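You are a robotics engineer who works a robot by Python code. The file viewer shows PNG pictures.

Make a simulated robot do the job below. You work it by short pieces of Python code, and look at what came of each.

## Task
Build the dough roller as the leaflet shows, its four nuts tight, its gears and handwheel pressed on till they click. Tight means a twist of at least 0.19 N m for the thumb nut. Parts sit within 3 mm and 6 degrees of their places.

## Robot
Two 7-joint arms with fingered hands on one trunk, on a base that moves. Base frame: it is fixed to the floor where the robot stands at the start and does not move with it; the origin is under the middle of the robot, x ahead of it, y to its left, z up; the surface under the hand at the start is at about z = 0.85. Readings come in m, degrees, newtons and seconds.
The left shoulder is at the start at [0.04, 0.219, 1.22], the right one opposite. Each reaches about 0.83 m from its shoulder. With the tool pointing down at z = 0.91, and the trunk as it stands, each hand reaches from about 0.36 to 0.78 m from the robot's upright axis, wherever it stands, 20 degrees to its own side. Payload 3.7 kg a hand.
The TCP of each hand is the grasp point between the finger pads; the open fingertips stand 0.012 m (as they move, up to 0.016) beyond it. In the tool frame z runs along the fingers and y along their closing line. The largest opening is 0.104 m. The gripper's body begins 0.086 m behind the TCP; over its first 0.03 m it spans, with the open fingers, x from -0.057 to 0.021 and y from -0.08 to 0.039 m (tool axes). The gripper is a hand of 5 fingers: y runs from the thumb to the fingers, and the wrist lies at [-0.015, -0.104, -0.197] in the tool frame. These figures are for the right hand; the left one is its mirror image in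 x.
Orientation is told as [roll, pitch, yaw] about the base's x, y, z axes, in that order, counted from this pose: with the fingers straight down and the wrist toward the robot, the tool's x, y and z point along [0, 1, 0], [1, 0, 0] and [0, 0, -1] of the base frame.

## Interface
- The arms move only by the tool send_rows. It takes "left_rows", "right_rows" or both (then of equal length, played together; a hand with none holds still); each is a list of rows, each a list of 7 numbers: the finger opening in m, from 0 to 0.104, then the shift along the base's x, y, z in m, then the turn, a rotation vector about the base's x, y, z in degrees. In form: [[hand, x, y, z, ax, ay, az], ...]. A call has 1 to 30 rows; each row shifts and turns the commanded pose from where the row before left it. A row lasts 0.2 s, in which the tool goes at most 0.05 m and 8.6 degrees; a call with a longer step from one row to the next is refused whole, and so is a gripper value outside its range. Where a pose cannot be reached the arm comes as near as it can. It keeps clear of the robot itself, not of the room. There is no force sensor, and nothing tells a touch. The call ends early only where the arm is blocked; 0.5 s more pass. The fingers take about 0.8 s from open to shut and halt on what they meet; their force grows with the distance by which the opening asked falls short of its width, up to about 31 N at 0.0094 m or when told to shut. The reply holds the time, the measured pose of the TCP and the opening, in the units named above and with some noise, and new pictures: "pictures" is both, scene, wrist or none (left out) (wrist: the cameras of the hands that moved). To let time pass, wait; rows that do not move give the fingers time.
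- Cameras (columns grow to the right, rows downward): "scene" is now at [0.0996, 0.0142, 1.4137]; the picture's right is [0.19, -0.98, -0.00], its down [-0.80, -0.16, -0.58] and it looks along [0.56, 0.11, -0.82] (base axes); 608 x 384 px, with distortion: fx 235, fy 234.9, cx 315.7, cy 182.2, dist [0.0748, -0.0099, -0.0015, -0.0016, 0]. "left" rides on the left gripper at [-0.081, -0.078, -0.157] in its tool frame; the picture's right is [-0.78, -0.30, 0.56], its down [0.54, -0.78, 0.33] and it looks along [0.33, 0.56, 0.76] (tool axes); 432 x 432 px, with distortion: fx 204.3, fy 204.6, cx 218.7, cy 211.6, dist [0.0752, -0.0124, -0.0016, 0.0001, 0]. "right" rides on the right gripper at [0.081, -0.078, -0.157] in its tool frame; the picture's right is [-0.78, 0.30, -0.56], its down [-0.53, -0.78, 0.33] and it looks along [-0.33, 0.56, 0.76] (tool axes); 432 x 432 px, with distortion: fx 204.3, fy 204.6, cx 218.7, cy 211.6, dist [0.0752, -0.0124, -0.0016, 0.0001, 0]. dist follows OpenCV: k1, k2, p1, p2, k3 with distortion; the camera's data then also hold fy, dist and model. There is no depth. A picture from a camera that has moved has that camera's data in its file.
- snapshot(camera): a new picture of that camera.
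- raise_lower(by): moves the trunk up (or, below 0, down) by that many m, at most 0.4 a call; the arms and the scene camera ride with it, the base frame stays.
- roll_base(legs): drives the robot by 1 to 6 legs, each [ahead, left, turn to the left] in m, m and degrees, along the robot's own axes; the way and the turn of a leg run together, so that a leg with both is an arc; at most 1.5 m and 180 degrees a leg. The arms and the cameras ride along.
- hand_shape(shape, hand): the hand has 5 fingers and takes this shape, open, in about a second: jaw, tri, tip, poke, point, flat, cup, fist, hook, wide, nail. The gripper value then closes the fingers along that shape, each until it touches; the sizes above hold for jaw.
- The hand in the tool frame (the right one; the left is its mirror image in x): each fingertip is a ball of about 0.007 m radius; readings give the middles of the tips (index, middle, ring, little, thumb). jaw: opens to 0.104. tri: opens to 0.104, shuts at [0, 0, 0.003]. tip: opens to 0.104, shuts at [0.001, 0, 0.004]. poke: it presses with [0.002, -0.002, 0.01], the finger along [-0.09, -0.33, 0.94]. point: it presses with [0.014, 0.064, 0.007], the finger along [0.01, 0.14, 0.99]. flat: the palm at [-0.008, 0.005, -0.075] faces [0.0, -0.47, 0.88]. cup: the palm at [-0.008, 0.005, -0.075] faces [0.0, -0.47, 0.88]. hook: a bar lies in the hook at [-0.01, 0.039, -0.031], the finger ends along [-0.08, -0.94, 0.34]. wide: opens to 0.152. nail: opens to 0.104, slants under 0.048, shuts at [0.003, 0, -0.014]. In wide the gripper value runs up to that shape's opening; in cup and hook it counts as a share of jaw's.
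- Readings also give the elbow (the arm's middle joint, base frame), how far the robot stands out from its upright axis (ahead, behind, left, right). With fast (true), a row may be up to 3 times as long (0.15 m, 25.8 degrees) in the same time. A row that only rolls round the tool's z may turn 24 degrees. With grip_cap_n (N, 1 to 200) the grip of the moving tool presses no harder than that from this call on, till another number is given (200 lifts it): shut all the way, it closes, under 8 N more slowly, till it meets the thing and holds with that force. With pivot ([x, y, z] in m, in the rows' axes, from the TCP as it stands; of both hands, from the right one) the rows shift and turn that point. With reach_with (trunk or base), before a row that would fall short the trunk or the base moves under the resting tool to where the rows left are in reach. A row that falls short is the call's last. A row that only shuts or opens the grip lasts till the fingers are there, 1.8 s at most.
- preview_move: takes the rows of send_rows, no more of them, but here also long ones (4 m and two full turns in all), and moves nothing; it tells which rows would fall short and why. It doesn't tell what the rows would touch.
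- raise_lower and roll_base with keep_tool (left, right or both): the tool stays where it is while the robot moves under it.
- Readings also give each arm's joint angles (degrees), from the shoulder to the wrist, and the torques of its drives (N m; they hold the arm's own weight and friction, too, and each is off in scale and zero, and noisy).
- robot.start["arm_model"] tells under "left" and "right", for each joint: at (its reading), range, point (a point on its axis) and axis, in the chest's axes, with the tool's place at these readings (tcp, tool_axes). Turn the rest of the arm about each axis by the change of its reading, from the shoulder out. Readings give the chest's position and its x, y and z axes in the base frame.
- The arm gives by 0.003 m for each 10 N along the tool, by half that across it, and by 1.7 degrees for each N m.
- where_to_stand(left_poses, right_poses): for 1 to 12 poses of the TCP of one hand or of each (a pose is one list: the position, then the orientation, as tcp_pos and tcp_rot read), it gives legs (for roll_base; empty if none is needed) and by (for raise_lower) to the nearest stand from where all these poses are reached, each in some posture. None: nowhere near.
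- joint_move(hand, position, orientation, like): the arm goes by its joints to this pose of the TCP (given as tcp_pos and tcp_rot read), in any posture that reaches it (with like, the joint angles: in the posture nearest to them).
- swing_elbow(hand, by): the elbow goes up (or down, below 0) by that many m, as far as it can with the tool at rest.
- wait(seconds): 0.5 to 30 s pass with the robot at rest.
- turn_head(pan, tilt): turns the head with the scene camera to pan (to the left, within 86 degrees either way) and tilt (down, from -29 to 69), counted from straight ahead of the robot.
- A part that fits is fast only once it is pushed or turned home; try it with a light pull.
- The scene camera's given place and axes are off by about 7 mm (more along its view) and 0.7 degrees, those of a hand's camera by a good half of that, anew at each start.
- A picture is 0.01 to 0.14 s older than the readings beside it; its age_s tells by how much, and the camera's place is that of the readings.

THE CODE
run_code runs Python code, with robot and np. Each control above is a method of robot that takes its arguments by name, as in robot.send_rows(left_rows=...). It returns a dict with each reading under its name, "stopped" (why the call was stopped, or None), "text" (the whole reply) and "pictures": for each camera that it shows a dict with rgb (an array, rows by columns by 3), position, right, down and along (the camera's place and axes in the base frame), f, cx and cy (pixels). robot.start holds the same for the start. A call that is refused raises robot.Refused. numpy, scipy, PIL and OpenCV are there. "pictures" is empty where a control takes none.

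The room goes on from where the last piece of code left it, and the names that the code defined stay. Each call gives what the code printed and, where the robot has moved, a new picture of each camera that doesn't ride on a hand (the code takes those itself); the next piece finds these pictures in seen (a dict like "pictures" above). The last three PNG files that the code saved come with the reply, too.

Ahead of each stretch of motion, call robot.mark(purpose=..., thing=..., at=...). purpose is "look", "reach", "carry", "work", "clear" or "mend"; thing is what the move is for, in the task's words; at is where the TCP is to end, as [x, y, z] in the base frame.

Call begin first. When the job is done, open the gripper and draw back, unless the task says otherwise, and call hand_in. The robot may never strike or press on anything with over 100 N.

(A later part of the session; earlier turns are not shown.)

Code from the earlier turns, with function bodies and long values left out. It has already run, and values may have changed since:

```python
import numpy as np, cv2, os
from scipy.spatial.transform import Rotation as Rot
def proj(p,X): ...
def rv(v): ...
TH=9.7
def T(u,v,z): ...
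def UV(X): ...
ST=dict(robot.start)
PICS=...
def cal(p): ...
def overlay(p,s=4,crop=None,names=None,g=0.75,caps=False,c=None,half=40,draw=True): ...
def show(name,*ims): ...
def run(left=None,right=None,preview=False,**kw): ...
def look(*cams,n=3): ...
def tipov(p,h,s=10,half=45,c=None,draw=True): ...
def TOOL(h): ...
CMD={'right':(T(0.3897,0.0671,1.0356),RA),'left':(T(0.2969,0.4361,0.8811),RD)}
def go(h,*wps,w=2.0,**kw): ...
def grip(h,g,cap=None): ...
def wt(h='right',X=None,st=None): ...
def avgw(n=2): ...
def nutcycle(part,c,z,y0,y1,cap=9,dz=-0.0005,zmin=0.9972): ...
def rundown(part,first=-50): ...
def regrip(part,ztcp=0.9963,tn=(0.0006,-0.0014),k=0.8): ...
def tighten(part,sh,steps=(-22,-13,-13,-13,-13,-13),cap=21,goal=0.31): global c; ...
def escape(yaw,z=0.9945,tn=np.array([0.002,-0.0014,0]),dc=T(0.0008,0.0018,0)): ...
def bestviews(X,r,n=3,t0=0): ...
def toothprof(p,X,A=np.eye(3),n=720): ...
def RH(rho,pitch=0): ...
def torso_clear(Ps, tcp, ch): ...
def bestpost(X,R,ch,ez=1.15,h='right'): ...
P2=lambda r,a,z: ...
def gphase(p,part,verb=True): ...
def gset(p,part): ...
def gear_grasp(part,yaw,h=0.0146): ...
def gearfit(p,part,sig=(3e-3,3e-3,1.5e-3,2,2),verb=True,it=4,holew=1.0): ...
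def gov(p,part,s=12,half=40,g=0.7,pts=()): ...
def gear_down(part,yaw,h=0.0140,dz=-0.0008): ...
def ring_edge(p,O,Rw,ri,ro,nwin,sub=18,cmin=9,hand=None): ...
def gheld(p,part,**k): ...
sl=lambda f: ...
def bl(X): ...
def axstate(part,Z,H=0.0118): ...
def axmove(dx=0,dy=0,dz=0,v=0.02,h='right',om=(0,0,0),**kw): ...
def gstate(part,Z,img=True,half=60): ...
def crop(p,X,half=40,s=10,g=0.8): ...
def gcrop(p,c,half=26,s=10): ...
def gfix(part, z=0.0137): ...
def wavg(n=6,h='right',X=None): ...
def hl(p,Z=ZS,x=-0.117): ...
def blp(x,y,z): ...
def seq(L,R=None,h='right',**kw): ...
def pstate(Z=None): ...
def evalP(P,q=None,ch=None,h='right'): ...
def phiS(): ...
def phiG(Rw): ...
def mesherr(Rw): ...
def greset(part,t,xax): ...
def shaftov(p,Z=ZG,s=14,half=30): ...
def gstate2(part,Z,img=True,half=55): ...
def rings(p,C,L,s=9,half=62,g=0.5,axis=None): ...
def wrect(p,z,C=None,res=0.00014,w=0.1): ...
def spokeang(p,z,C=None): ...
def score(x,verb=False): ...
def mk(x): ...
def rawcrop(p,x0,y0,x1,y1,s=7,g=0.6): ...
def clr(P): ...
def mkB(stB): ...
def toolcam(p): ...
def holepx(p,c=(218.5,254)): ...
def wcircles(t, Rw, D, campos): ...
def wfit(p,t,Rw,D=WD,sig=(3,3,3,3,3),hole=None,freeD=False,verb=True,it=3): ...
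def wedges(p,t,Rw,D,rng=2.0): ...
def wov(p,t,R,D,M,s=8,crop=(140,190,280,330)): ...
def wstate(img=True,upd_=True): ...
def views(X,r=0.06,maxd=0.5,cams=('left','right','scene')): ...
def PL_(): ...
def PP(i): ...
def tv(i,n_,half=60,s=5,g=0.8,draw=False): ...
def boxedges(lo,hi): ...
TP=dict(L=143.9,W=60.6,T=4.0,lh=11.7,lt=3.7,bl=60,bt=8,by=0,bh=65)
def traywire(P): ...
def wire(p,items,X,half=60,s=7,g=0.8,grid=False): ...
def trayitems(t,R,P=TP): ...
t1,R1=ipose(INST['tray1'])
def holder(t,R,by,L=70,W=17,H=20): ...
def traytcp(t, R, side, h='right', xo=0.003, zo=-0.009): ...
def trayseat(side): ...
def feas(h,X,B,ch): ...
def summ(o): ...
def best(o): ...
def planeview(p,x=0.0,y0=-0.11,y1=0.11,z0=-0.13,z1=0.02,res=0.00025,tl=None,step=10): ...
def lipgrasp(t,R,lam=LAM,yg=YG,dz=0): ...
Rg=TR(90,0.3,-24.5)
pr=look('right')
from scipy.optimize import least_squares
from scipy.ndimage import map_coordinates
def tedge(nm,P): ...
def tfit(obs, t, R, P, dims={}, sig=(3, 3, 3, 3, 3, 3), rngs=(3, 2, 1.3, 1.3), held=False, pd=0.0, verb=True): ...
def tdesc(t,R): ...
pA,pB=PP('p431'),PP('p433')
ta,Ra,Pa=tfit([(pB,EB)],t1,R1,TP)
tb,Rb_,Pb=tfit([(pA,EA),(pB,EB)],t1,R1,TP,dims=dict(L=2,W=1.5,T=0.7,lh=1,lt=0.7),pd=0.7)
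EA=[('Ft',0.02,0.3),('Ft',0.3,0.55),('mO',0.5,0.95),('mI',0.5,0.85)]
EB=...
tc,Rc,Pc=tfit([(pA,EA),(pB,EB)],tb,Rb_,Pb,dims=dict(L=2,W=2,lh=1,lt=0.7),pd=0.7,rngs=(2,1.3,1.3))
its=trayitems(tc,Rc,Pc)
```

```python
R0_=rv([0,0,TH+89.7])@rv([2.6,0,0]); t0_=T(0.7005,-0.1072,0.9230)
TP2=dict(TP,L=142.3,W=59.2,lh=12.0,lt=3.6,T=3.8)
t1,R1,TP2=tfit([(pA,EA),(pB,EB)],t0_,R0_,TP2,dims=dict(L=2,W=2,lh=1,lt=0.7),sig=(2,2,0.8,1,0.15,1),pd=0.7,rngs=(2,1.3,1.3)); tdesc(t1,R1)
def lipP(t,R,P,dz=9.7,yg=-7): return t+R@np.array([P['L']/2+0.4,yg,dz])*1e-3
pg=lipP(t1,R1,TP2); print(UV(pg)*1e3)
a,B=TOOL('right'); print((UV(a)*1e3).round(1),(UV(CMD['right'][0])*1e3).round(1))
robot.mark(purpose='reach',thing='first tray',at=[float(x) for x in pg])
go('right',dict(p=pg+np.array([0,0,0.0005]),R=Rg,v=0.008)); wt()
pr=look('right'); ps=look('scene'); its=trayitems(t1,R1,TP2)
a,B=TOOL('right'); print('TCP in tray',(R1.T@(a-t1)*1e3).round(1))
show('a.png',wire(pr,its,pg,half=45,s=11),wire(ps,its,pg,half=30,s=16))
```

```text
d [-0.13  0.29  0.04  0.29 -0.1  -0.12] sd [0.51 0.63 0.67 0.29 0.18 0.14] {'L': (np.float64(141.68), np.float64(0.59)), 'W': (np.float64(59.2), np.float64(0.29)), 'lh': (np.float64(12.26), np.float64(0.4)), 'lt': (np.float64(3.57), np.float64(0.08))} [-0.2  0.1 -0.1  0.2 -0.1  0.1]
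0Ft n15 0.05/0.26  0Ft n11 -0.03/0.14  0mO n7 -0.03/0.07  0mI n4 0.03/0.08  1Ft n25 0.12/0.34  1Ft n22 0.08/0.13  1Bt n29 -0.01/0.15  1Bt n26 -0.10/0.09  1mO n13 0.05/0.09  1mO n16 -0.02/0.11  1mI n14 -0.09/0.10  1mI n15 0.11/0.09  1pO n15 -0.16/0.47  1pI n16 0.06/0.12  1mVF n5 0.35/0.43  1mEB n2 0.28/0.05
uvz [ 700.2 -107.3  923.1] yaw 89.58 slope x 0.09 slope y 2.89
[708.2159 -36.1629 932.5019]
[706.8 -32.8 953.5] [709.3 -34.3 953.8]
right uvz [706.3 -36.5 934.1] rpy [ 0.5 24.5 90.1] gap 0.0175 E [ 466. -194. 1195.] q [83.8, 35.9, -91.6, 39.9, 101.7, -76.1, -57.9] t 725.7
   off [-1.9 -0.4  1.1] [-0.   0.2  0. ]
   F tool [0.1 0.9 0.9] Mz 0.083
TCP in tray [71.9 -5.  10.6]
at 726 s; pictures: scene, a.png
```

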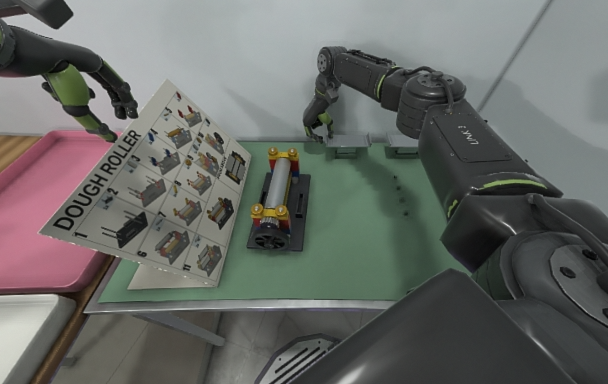

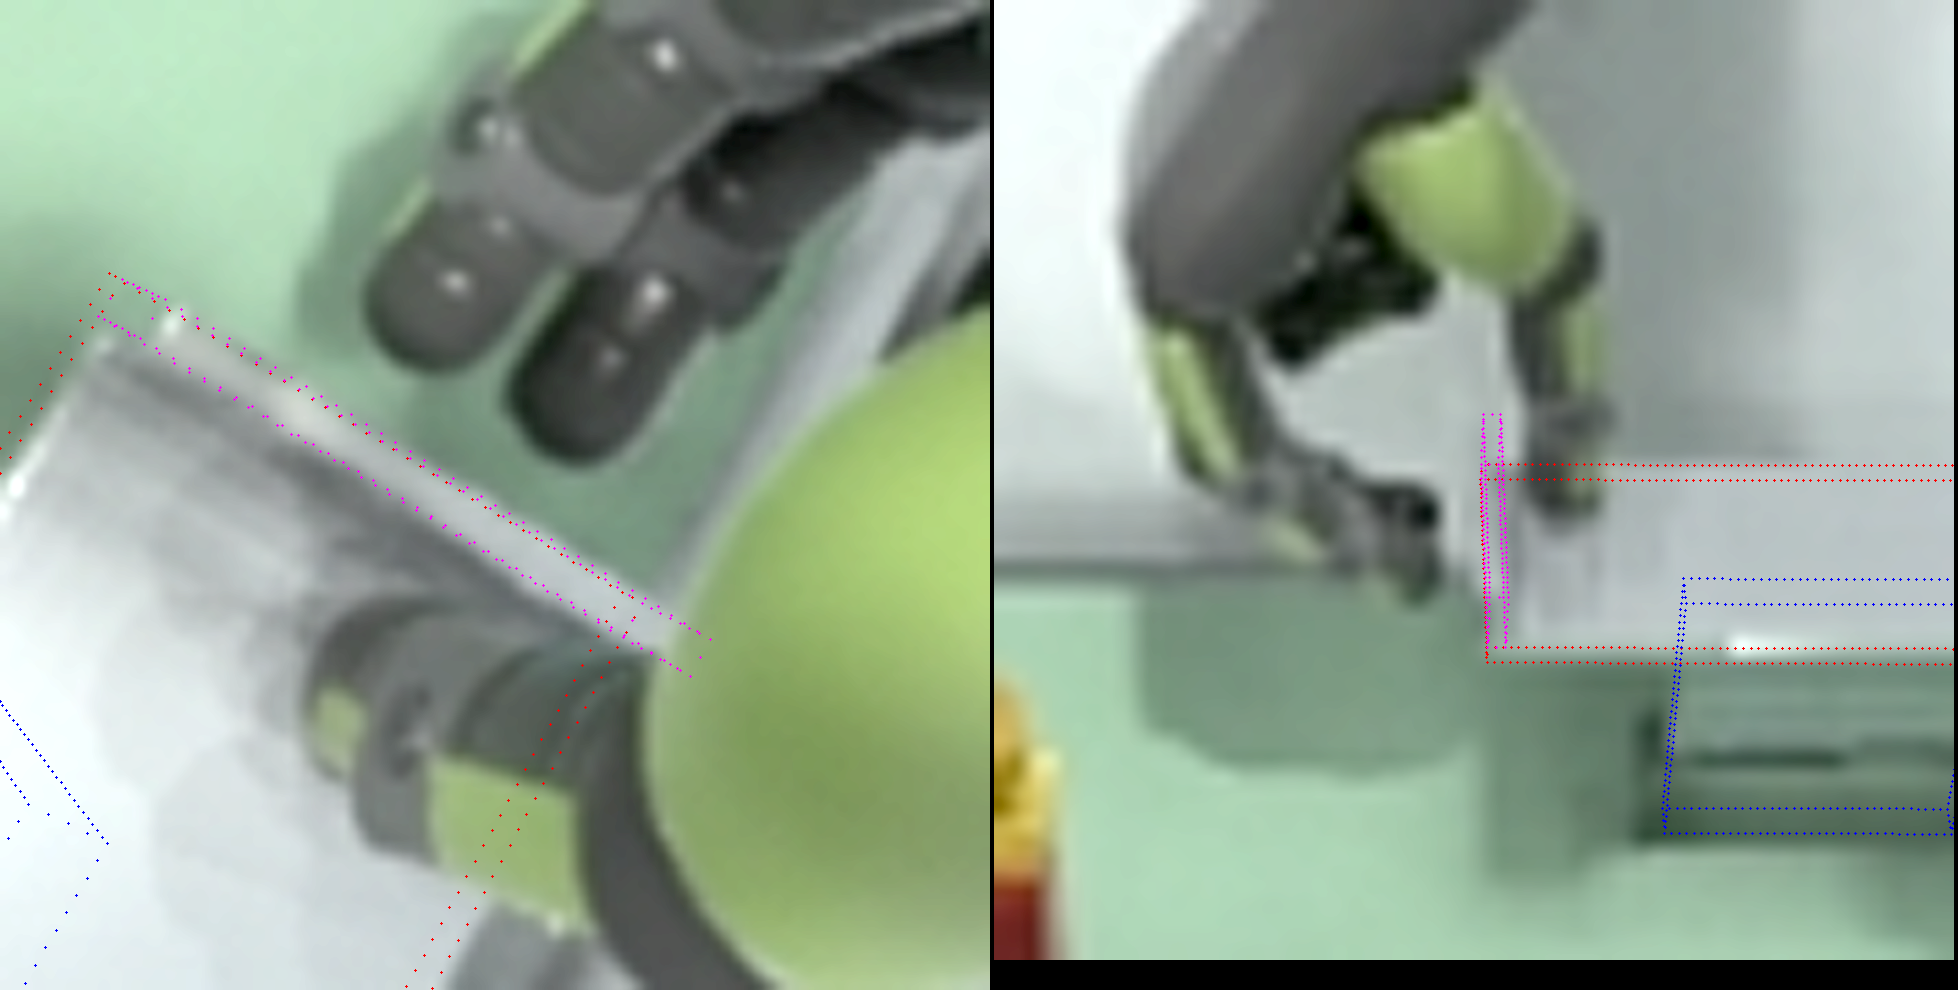

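```python
pC=pr
EC=[('Ft',0.05,0.3),('Ft',0.3,0.55),('Bt',0.06,0.4),('Bt',0.4,0.72),('mO',0.1,0.5),('mO',0.5,0.95),('mI',0.05,0.5),('mI',0.5,0.92),('pO',0.15,0.9),('pI',0.15,0.9)]
tq,Rq,Pq=tfit([(pA,EA),(pB,EB),(pC,EC)],t1,R1,TP2,dims=dict(L=2,W=2,lh=1,lt=0.7),sig=(2,2,1.5,1,0.15,1),pd=0.4,rngs=(2,1.3,1.3)); tdesc(tq,Rq)
a,B=TOOL('right'); print('TCP in tray',(Rq.T@(a-tq)*1e3).round(1))
for F in np.array(ST['right_fingertips'])[[0,1,4]]: print((Rq.T@(a+B@F-tq)*1e3).round(1))
show('a.png',tipov(pr,'right',s=11,half=45,draw=False),tipov(ps,'right',s=22,half=22,draw=False))
show('r.png',overlay(pr,3,draw=False))
```

```text
d [-0.09 -0.06  0.46 -0.01 -0.12  0.01] sd [0.25 0.45 0.68 0.2  0.19 0.12] {'L': (np.float64(141.5), np.float64(0.4)), 'W': (np.float64(59.15), np.float64(0.25)), 'lh': (np.float64(12.39), np.float64(0.4)), 'lt': (np.float64(3.56), np.float64(0.05))} [-0.4  0.  -0.1 -0.   0.  -0.2  0.5 -0.   0.4]
0Ft n15 0.06/0.27  0Ft n11 0.02/0.15  0mO n7 -0.04/0.09  0mI n4 0.03/0.08  1Ft n25 0.10/0.33  1Ft n22 0.08/0.13  1Bt n29 -0.03/0.15  1Bt n26 -0.07/0.06  1mO n13 0.06/0.08  1mO n16 -0.00/0.13  1mI n14 -0.10/0.10  1mI n15 0.08/0.07  1pO n15 -0.10/0.45  1pI n16 0.04/0.13  1mVF n5 0.32/0.41  1mEB n2 0.33/0.05  2Ft n29 0.08/0.39  2Ft n25 -0.05/0.11  2Bt n32 0.02/0.07  2Bt n26 -0.04/0.06  2mO n14 0.02/0.13  2mO n18 -0.06/0.11  2mI n16 -0.03/0.09  2mI n17 0.07/0.08  2pO n22 -0.05/0.42  2pI n22 0.06/0.38
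uvz [ 700.3 -107.4  923.5] yaw 89.58 slope x 0.21 slope y 2.87
TCP in tray [72.  -4.9 10. ]
[85.2  3.2 -0.9]
[ 84.8 -14.7  -0.4]
[54.7 -4.  15.7]
at 726 s; pictures: a.png, r.png
```

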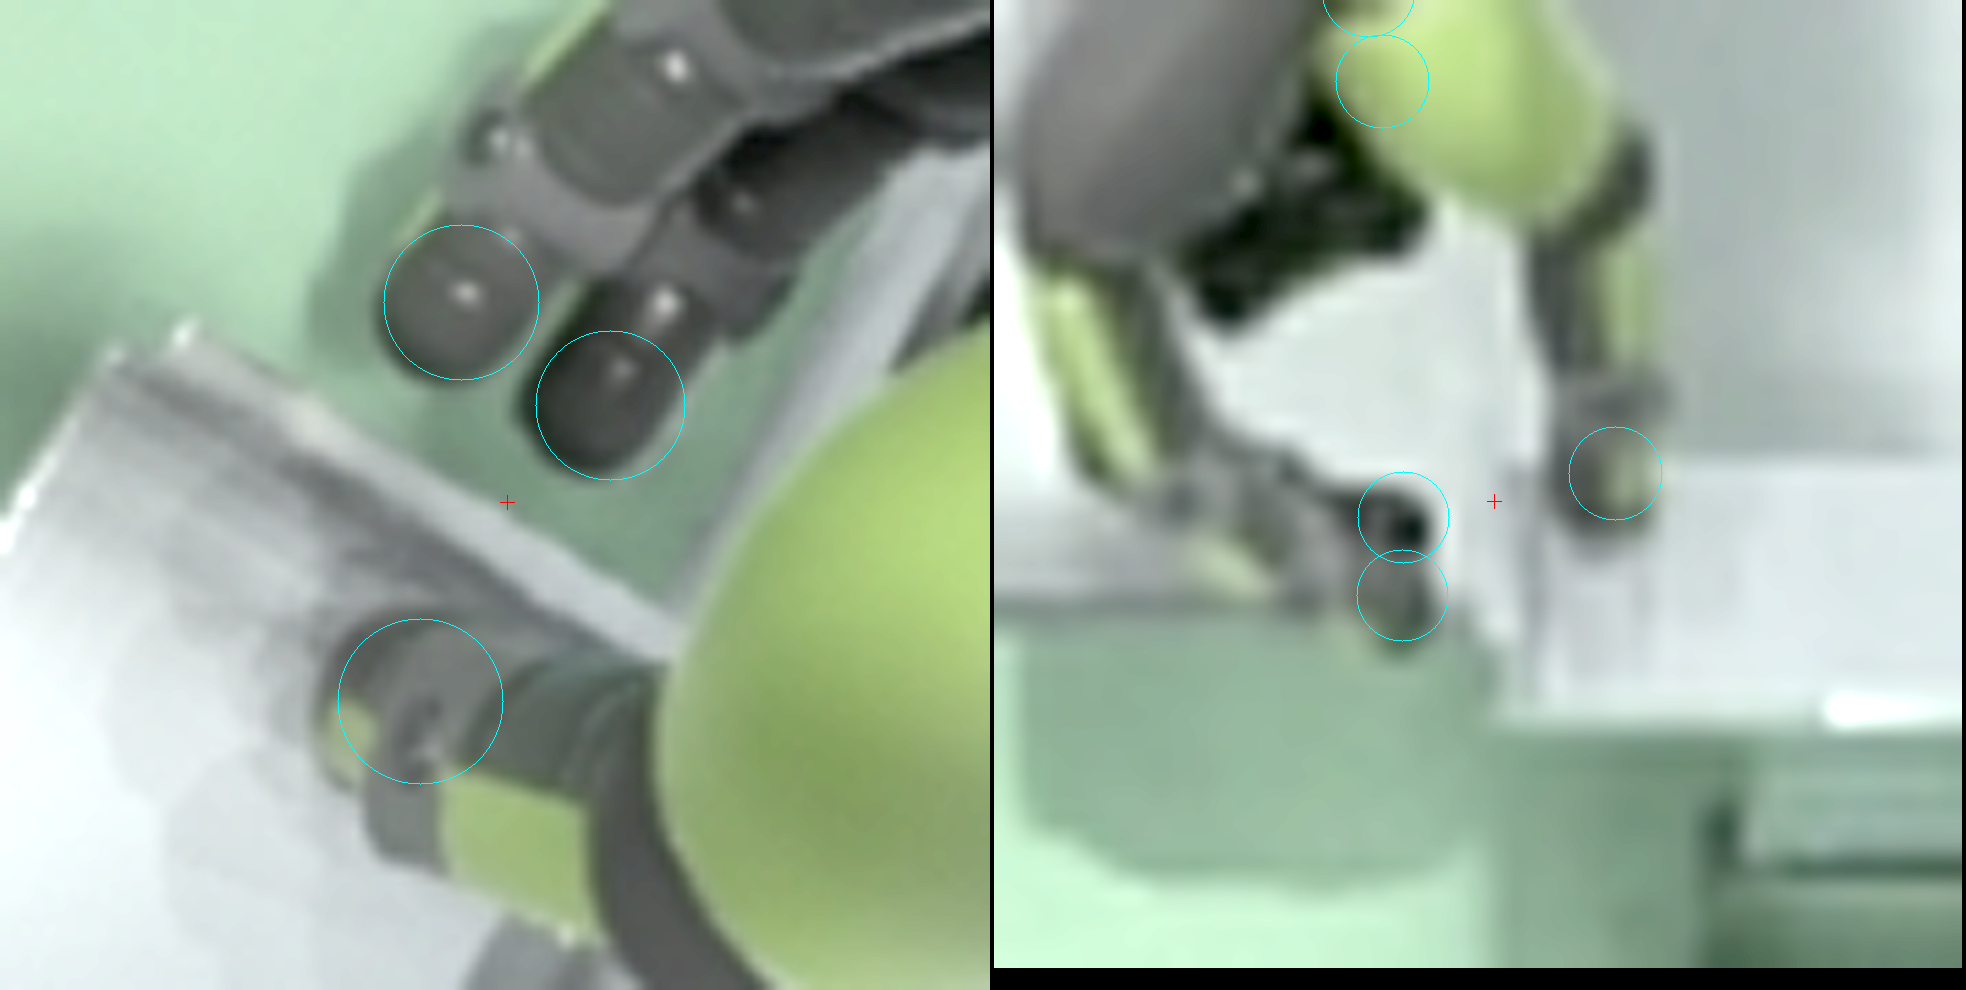

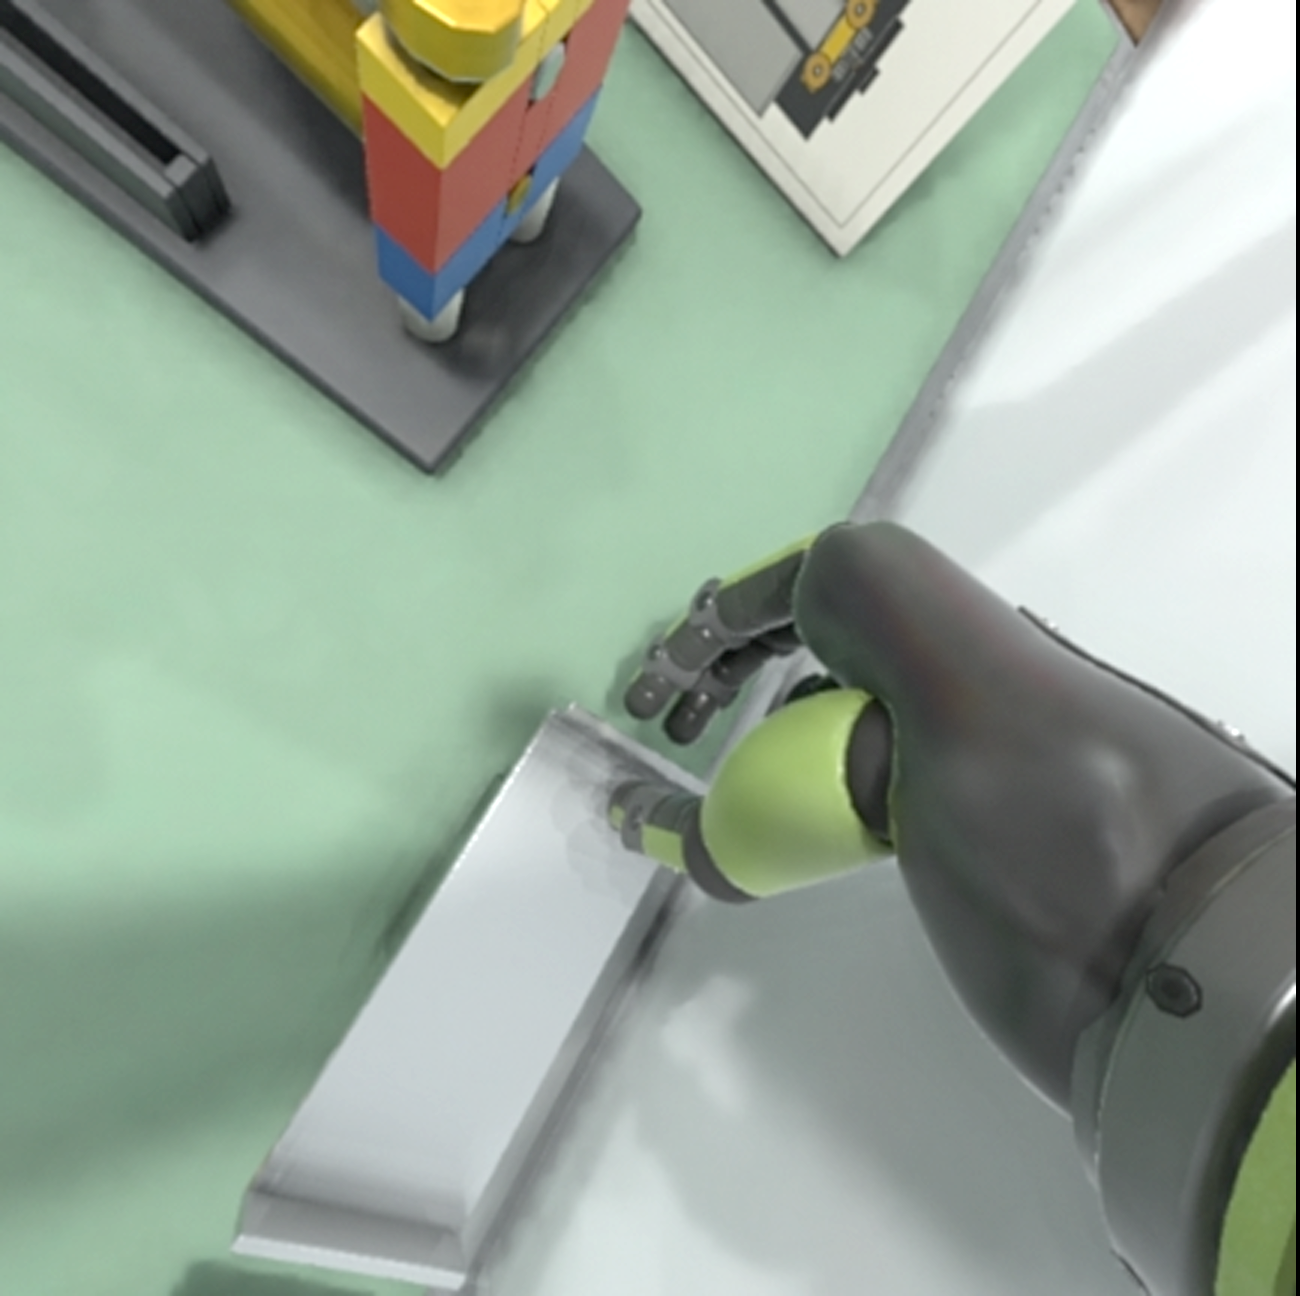

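```python
t1,R1,TP2=tq,Rq,Pq
p0,R0=CMD['right']; d=R1@np.array([-0.6,-1.7,-2.0])*1e-3
run(right=[(p0+d*0.6,R0,0.012),(p0+d,R0,0.006),(p0+d,R0,0.006)]); wt()
def rep(t,R):
    a,B=TOOL('right'); print('TCP in tray',(R.T@(a-t)*1e3).round(1),'tips',[(R.T@(a+B@F-t)*1e3).round(1) for F in np.array(ST['right_fingertips'])[[0,1,4]]])
pr=look('right'); ps=look('scene'); pD=pr
td,Rd,_=tfit([(pr,EC)],t1,R1,TP2,rngs=(2,1.3,1.3)); tdesc(td,Rd); rep(td,Rd)
show('a.png',tipov(pr,'right',s=11,half=45,draw=False),tipov(ps,'right',s=22,half=22,draw=False))
```

```text
right uvz [707.8 -36.3 932. ] rpy [ 0.6 24.4 90.1] gap 0.0083 E [ 466. -193. 1193.] q [83.5, 35.6, -91.5, 38.8, 101.9, -76.1, -58.7] t 726.7
   off [-2.   0.5  1.1] [ 0.1  0.3 -0. ]
   F tool [-0.4  1.2  1.2] Mz -0.000
d [ 1.69  0.51  1.38  0.11  0.93 -0.28] sd [0.1  0.14 0.3  0.19 0.29 0.15] {} 
0Ft n28 0.00/0.33  0Ft n26 -0.02/0.15  0Bt n33 0.07/0.09  0Bt n27 -0.00/0.07  0mO n15 0.02/0.13  0mO n19 -0.15/0.10  0mI n16 0.03/0.11  0mI n17 0.12/0.08  0pO n22 0.15/0.54  0pI n13 -0.15/0.49
uvz [ 699.9 -105.7  924.9] yaw 89.35 slope x -0.73 slope y 2.98
TCP in tray [69.6 -6.6  7.6] tips [array([76.8,  0.9,  1.6]), array([ 76.6, -15.6,   0.9]), array([62.1, -7.6,  8.7])]
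at 727 s; pictures: scene, a.png
```

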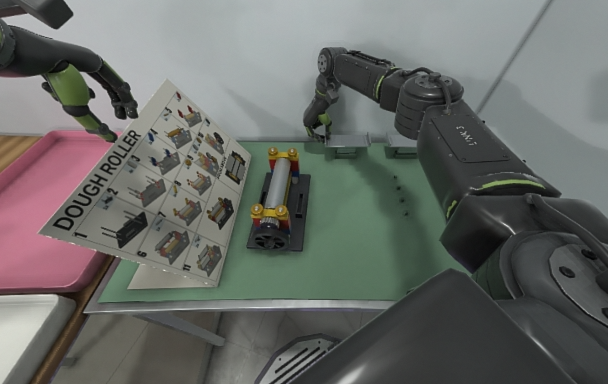

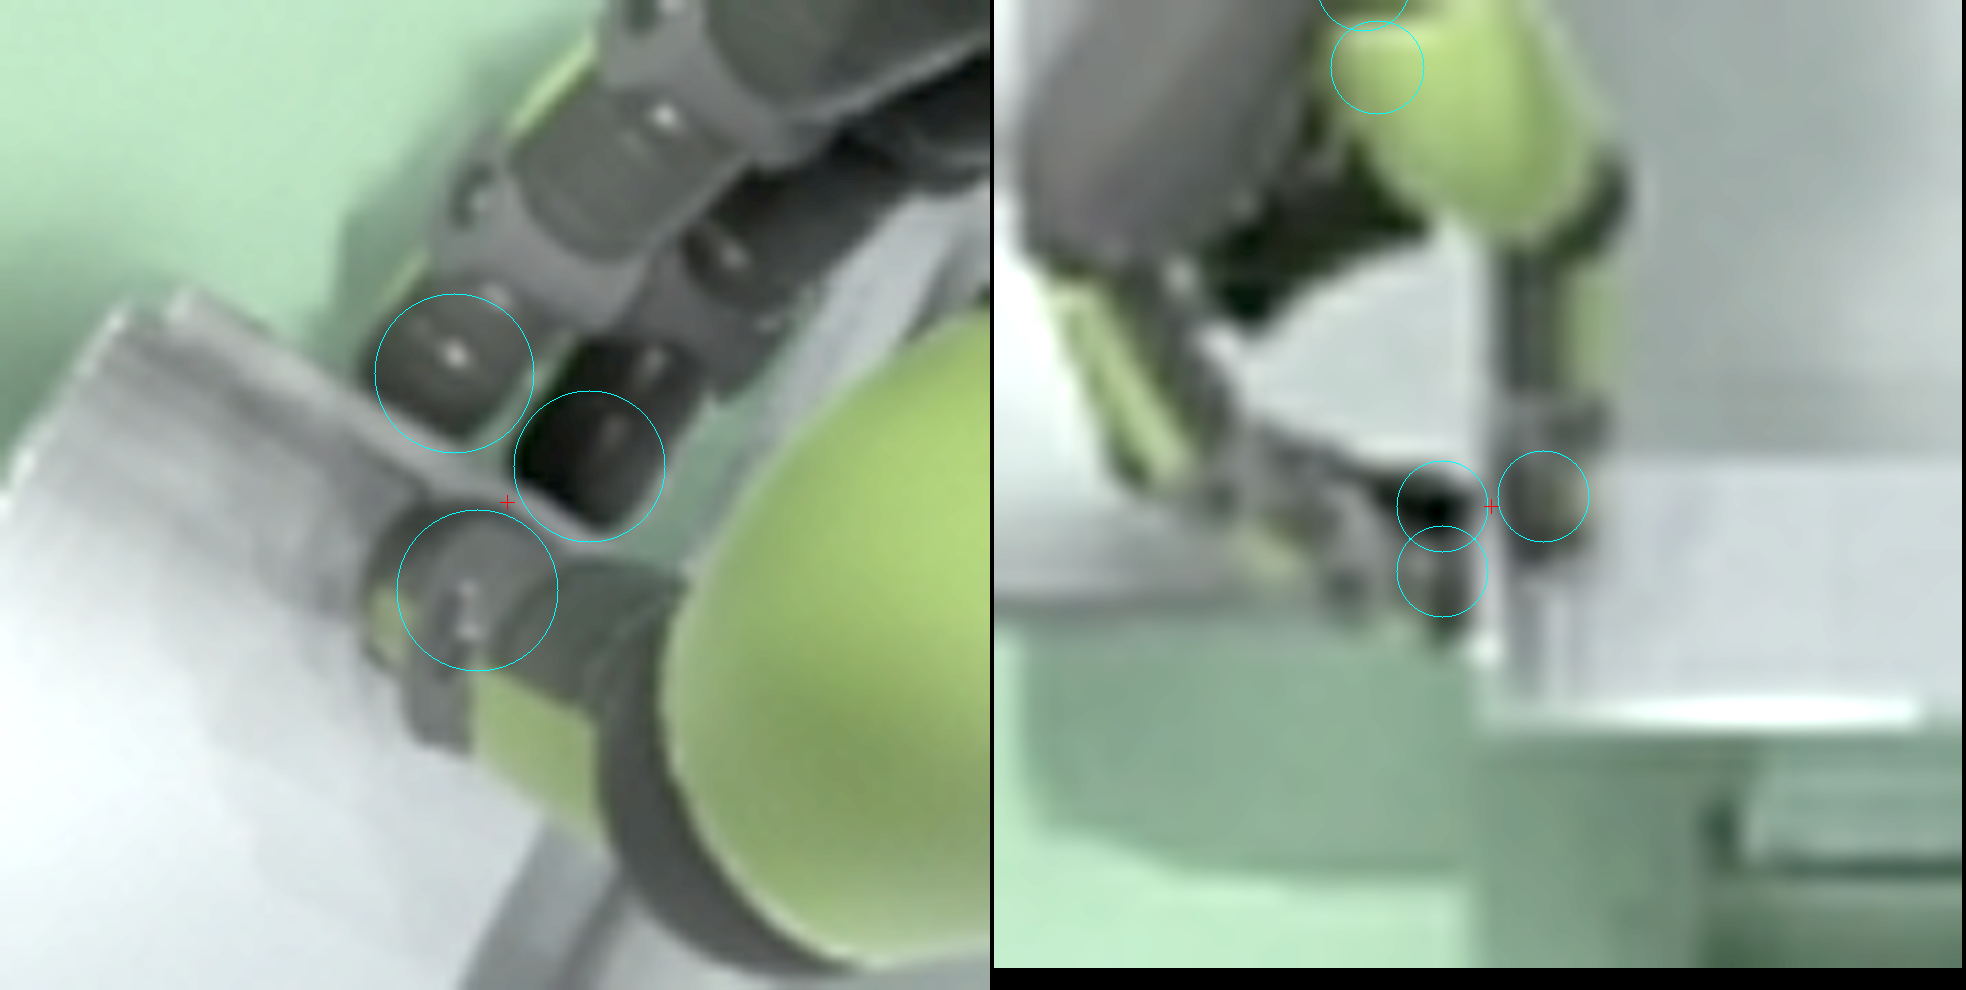

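```python
print(ST['right_finger_gap'],ST['right_fingertips'],ST['t'])
grip('right',0,16); wt()
EH=[('Ft',0.05,0.3),('Ft',0.3,0.55),('Bt',0.06,0.4),('Bt',0.4,0.72),('mO',0.1,0.5),('mO',0.5,0.95),('mI',0.05,0.5),('mI',0.5,0.92),('pO',0.72,0.95),('pI',0.72,0.95)]
pr=look('right'); ps=look('scene'); pE=pr
te,Re,_=tfit([(pr,EH)],td,Rd,TP2,rngs=(4,2.5,1.3,1.3)); tdesc(te,Re); rep(te,Re)
its=trayitems(te,Re,TP2)
show('a.png',tipov(pr,'right',s=11,half=45,draw=False),wire(ps,its,te+Re@np.array([0.02,0,0]),half=35,s=14))
show('b.png',wire(pr,its,te+Re@np.array([-0.015,0,0]),half=110,s=7))
```

```text
0.0083 [[0.0076, 0.009, 0.0023], [-0.0088, 0.0092, 0.0038], [-0.0257, -0.0076, -0.0587], [-0.0364, -0.0083, -0.0651], [-0.001, -0.0073, 0.0021]] 726.7
right uvz [707.7 -36.3 932. ] rpy [ 0.6 24.4 90.1] gap 0.0057 E [ 467. -192. 1194.] q [83.5, 35.6, -91.4, 38.8, 101.9, -76.1, -58.7] t 728.1
   tips [[0.0076, 0.009, 0.0023], [-0.0088, 0.0092, 0.0038], [-0.0252, -0.0052, -0.0648], [-0.0368, -0.006, -0.0707], [-0.001, -0.0073, 0.0021]]
   F tool [-1.1  0.   0.3] Mz 0.032
d [-0.01  0.3   0.   -0.44 -0.02 -0.18] sd [0.11 0.15 0.32 0.19 0.28 0.14] {} 
0Ft n30 0.01/0.37  0Ft n26 0.03/0.12  0Bt n34 0.01/0.07  0Bt n27 -0.00/0.07  0mO n15 -0.05/0.10  0mO n19 -0.08/0.09  0mI n16 0.06/0.08  0mI n17 0.07/0.06  0pO n7 0.18/0.50  0pI n7 -0.13/0.29
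uvz [ 699.6 -105.8  924.9] yaw 89.17 slope x -0.72 slope y 2.54
TCP in tray [69.6 -6.6  7.5] tips [array([76.9,  0.9,  1.6]), array([ 76.6, -15.5,   0.7]), array([62.1, -7.6,  8.6])]
at 728 s; pictures: scene, a.png, b.png
```

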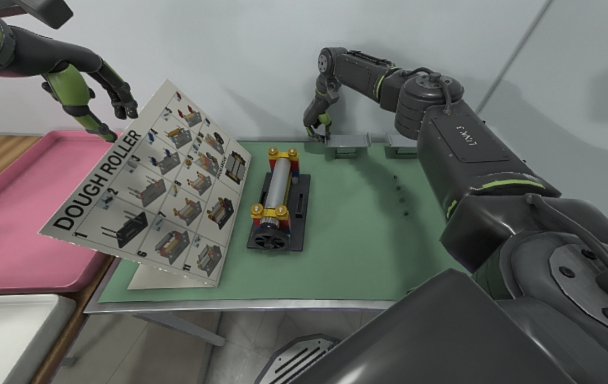

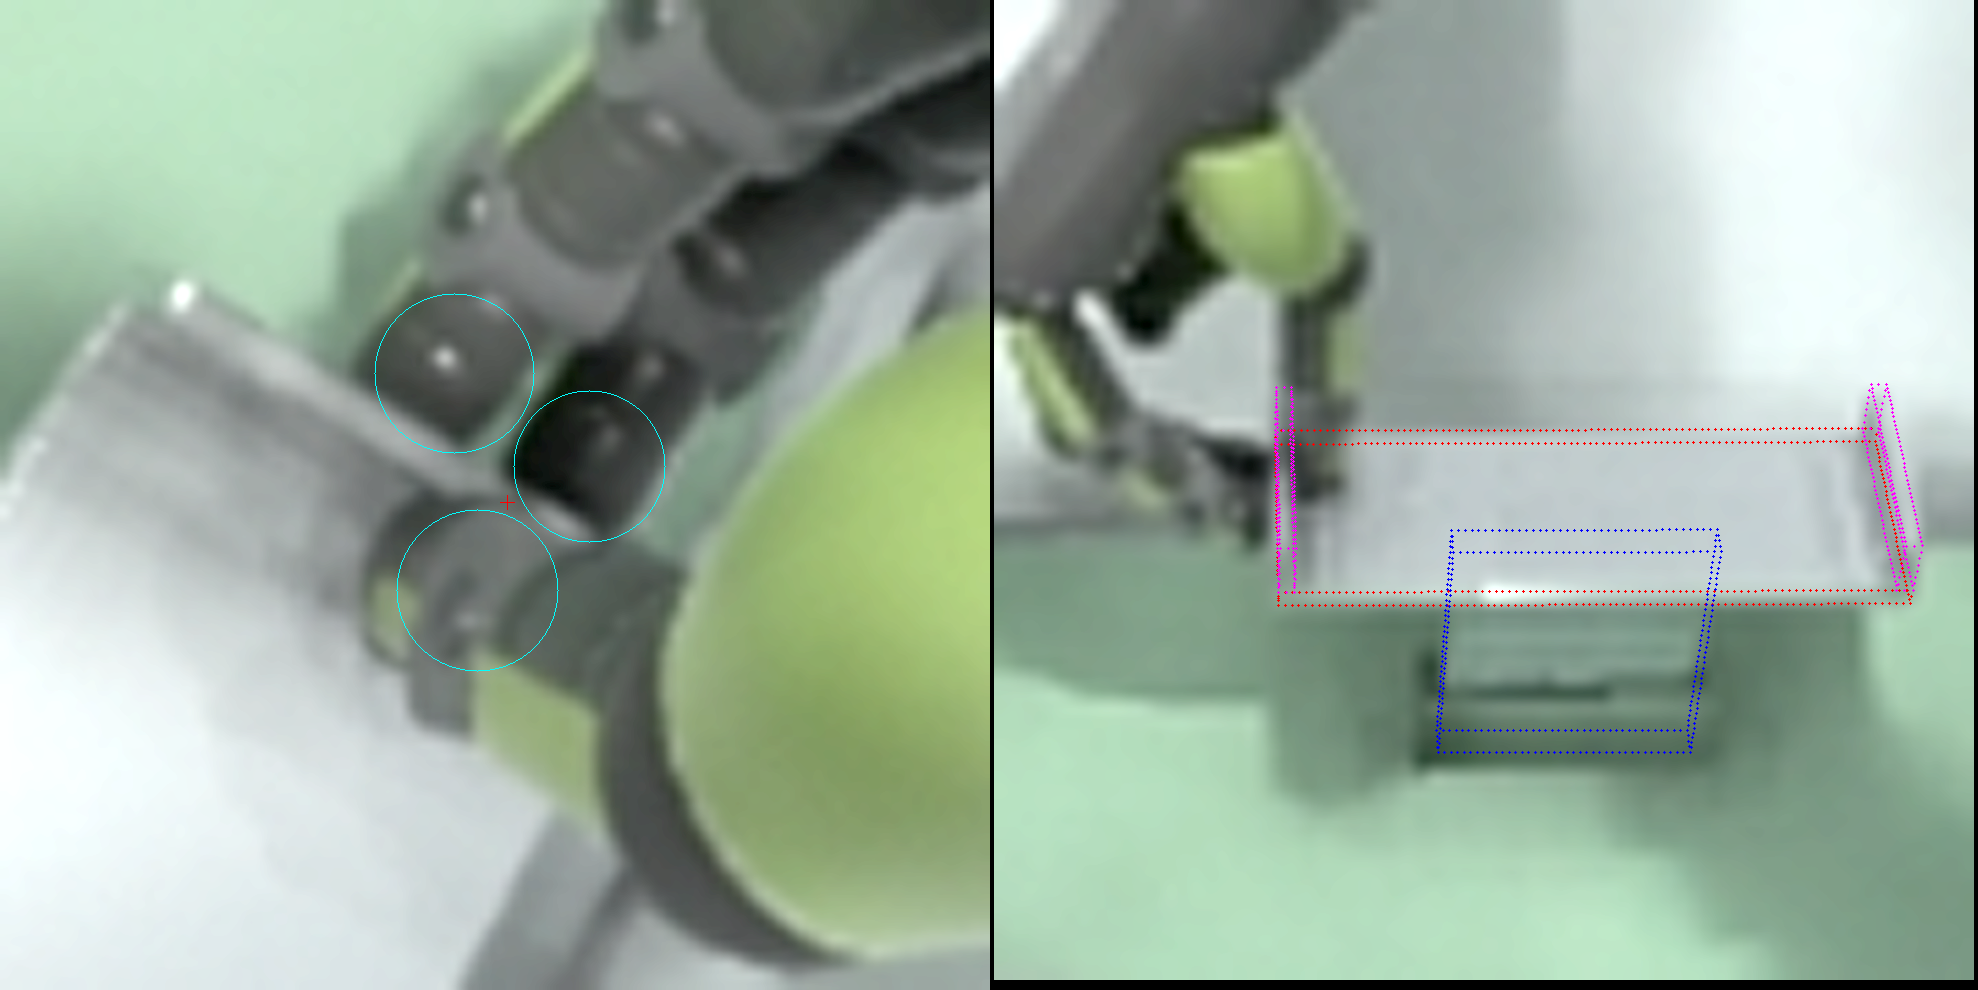

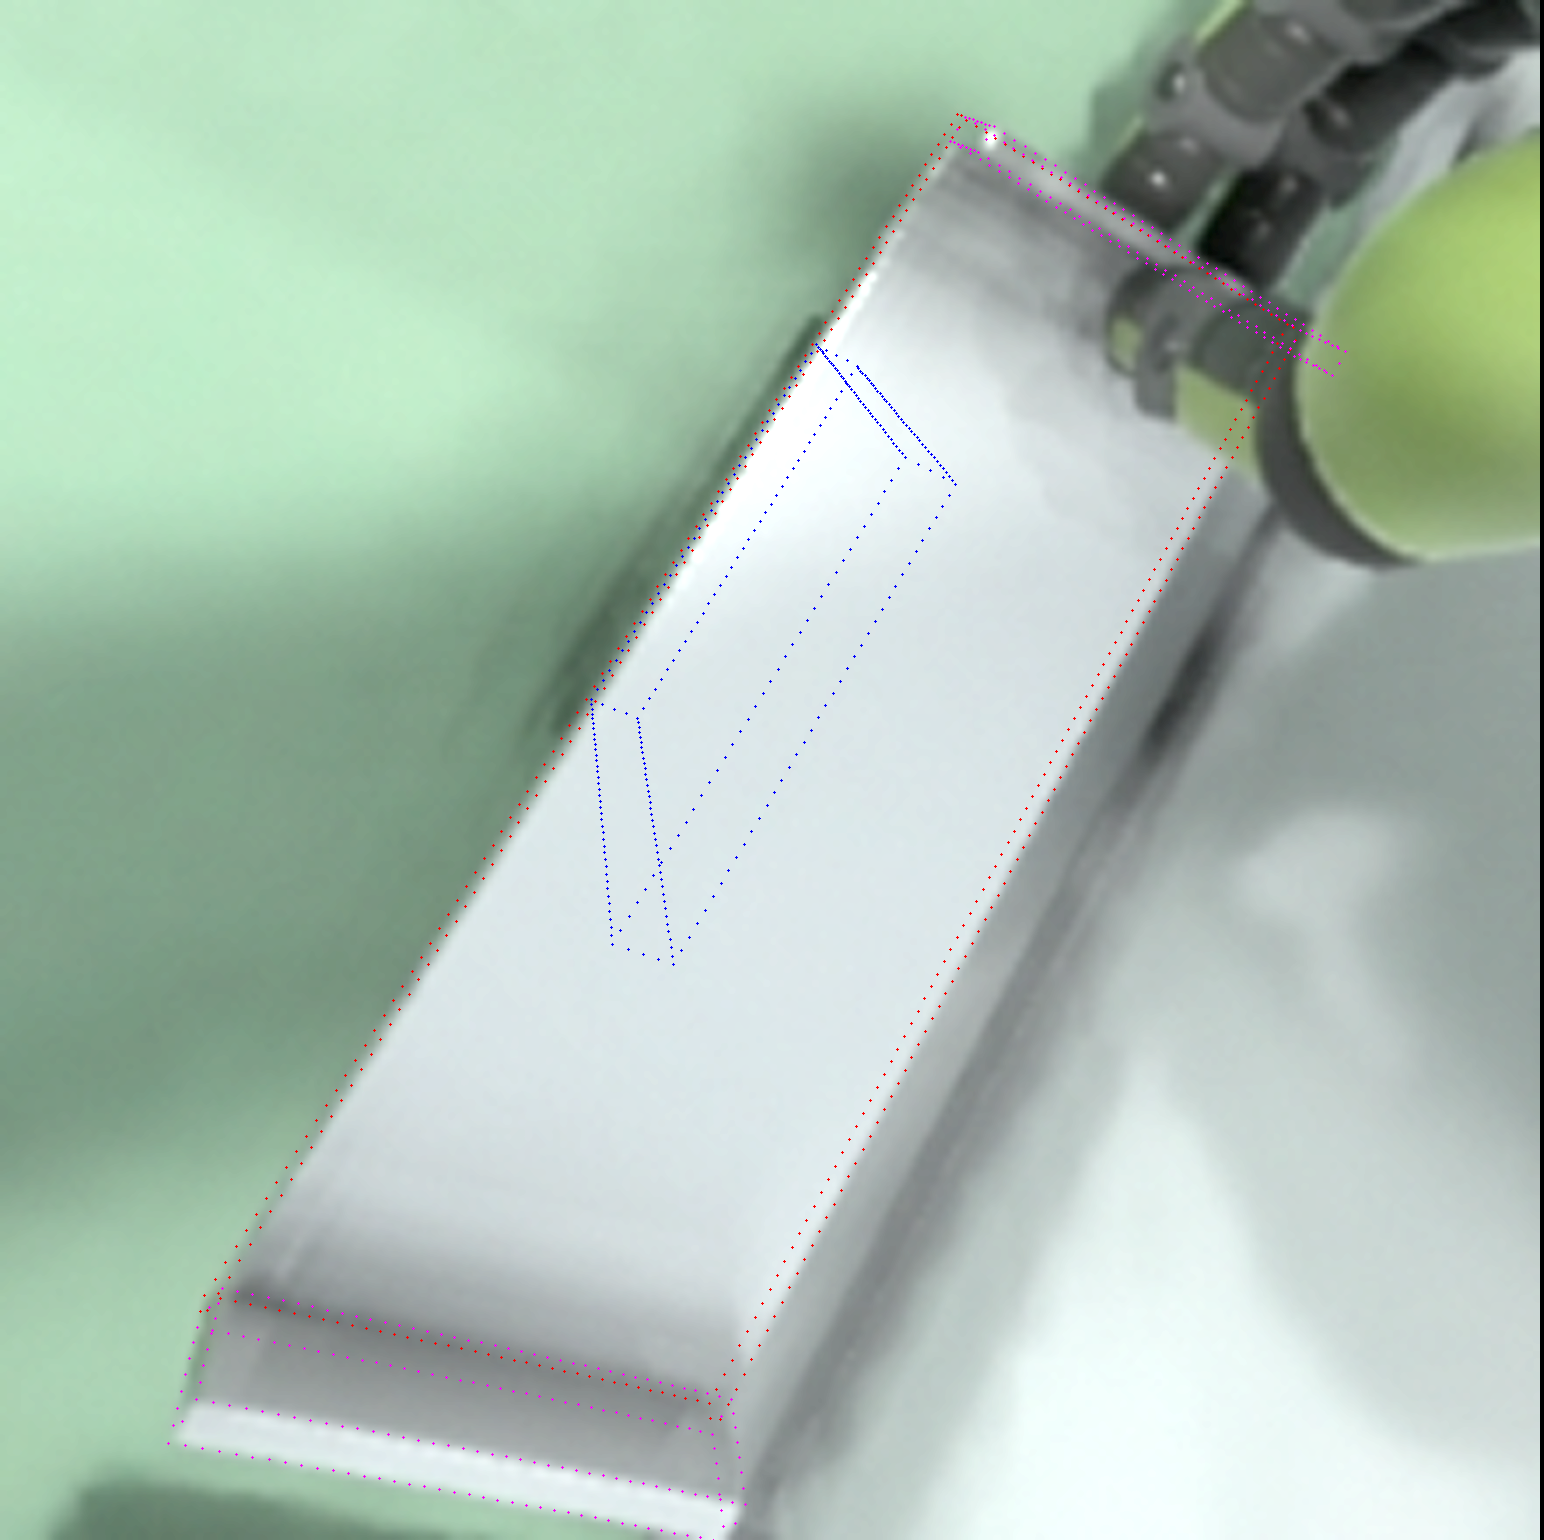

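```python
a,B=pE['tools']['right']; th,Rh=B.T@(te-a),B.T@Re
ts,Rs=trayseat(-1); B_=Rs@Rh.T; robot.mark(purpose='carry',thing='first tray',at=[float(x) for x in ts-B_@th])
p0,R0=CMD['right']
go('right',dict(p=p0+Re[:,2]*0.011,R=R0,v=0.005)); wt()
def held(pic,E=None,rngs=(4,2.5,1.3,1.3),verb=False):
    global th,Rh
    t_,R_,_=tfit([(pic,E or EH)],th,Rh,TP2,rngs=rngs,held=True,verb=verb)
    print('in-hand change mm',(Rh.T@(t_-th)*1e3).round(2),'deg',np.degrees(Rot.from_matrix(Rh.T@R_).as_rotvec()).round(2)); th,Rh=t_,R_
    a,B=TOOL('right'); return a+B@th,B@Rh
pr=look('right'); ps=look('scene'); tw,Rw=held(pr,verb=True); tdesc(tw,Rw); rep(tw,Rw)
its=trayitems(tw,Rw,TP2)
show('a.png',wire(ps,its,tw+Rw@np.array([0.0,0,-0.01]),half=35,s=14),wire(pr,its,tw+Rw@np.array([-0.015,0,0]),half=120,s=4))
```

```text
right uvz [708.5 -35.7 943.6] rpy [ 0.6 24.4 90.1] gap 0.0054 E [ 464. -195. 1201.] q [84.6, 35.7, -91.1, 39.2, 101.6, -77.3, -58.2] t 729.4
   off [-1.8  0.9  1.7] [ 0.1  0.3 -0. ]
   F tool [-0.7  0.8 -1.9] Mz -0.001
d [-0.14  0.44 -0.59  0.01 -0.11 -0.38] sd [0.12 0.15 0.32 0.19 0.28 0.15] {} 
0Ft n29 0.00/0.34  0Ft n26 0.04/0.11  0Bt n34 0.02/0.07  0Bt n27 -0.01/0.07  0mO n15 -0.01/0.11  0mO n19 -0.05/0.10  0mI n16 -0.02/0.15  0mI n17 0.08/0.08  0pO n7 0.20/0.56  0pI n7 -0.12/0.34
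in-hand change mm [-0.14  0.44 -0.59] deg [ 0.01 -0.11 -0.38]
uvz [ 700.7 -105.2  936.1] yaw 88.83 slope x -0.66 slope y 2.46
TCP in tray [69.8 -6.6  8. ] tips [array([77.,  1.,  2.]), array([ 76.9, -15.5,   1.1]), array([62.3, -7.7,  9.1])]
at 729 s; pictures: scene, a.png
```

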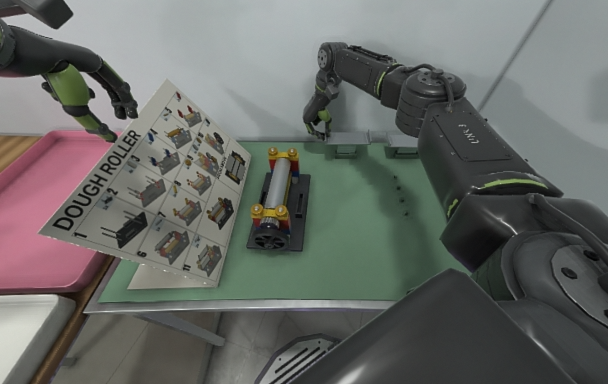

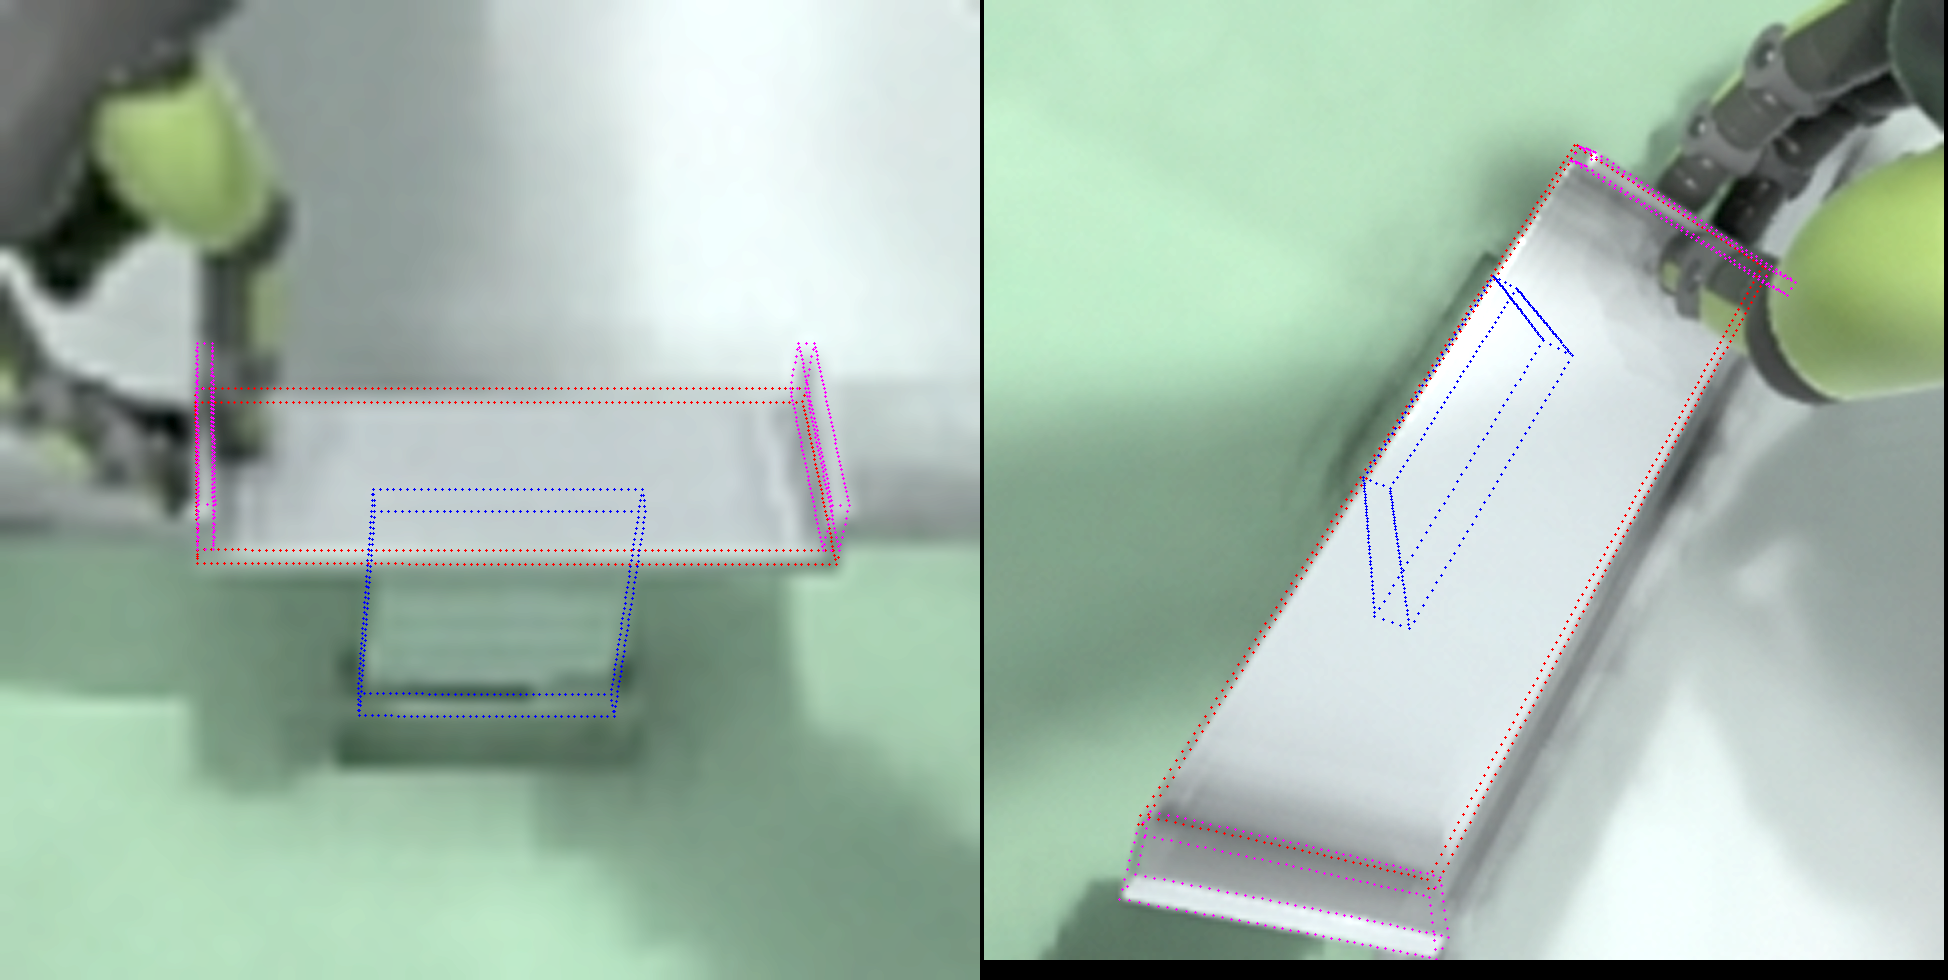

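```python
p0,R0=CMD['right']
go('right',dict(p=p0+np.array([0,0,0.028]),R=R0,v=0.009)); wt()
pr=look('right'); ps=look('scene'); tw,Rw=held(pr,verb=True); tdesc(tw,Rw); rep(tw,Rw)
its=trayitems(tw,Rw,TP2); sF=ps
show('a.png',wire(ps,its,tw+Rw@np.array([0.0,0,-0.02]),half=35,s=14),wire(ps,[],tw+Rw@np.array([0.0,0,-0.02]),half=35,s=14))
show('b.png',wire(pr,its,tw+Rw@np.array([-0.015,0,0]),half=120,s=5))
```

```text
right uvz [707.8 -36.7 971.8] rpy [ 0.4 24.5 90.1] gap 0.0059 E [ 469. -203. 1211.] q [87.2, 36.7, -90.5, 41.2, 100.8, -80.1, -56.7] t 730.9
   off [-2.5 -0.1  1.9] [-0.   0.1  0.1]
   F tool [ 0.4 -0.6 -0.9] Mz 0.047
d [-0.08 -0.01 -0.8  -4.36 -0.44 -0.55] sd [0.16 0.17 0.34 0.23 0.33 0.17] {} 
0Ft n29 -0.06/0.47  0Ft n25 0.11/0.23  0Bt n31 0.07/0.08  0Bt n20 -0.05/0.18  0mO n15 -0.02/0.16  0mO n19 -0.05/0.08  0mI n17 0.04/0.05  0mI n17 0.05/0.09  0pO n7 0.55/0.21  0pI n7 -0.62/0.10
in-hand change mm [-0.08 -0.01 -0.8 ] deg [-4.36 -0.44 -0.55]
uvz [ 699.4 -106.   964.1] yaw 88.32 slope x -0.48 slope y -1.93
TCP in tray [70.  -6.5  7.8] tips [array([77.1,  1.5,  2.3]), array([ 75.9, -16.5,   1.5]), array([62.5, -7.8,  8.8])]
at 731 s; pictures: scene, a.png, b.png
```

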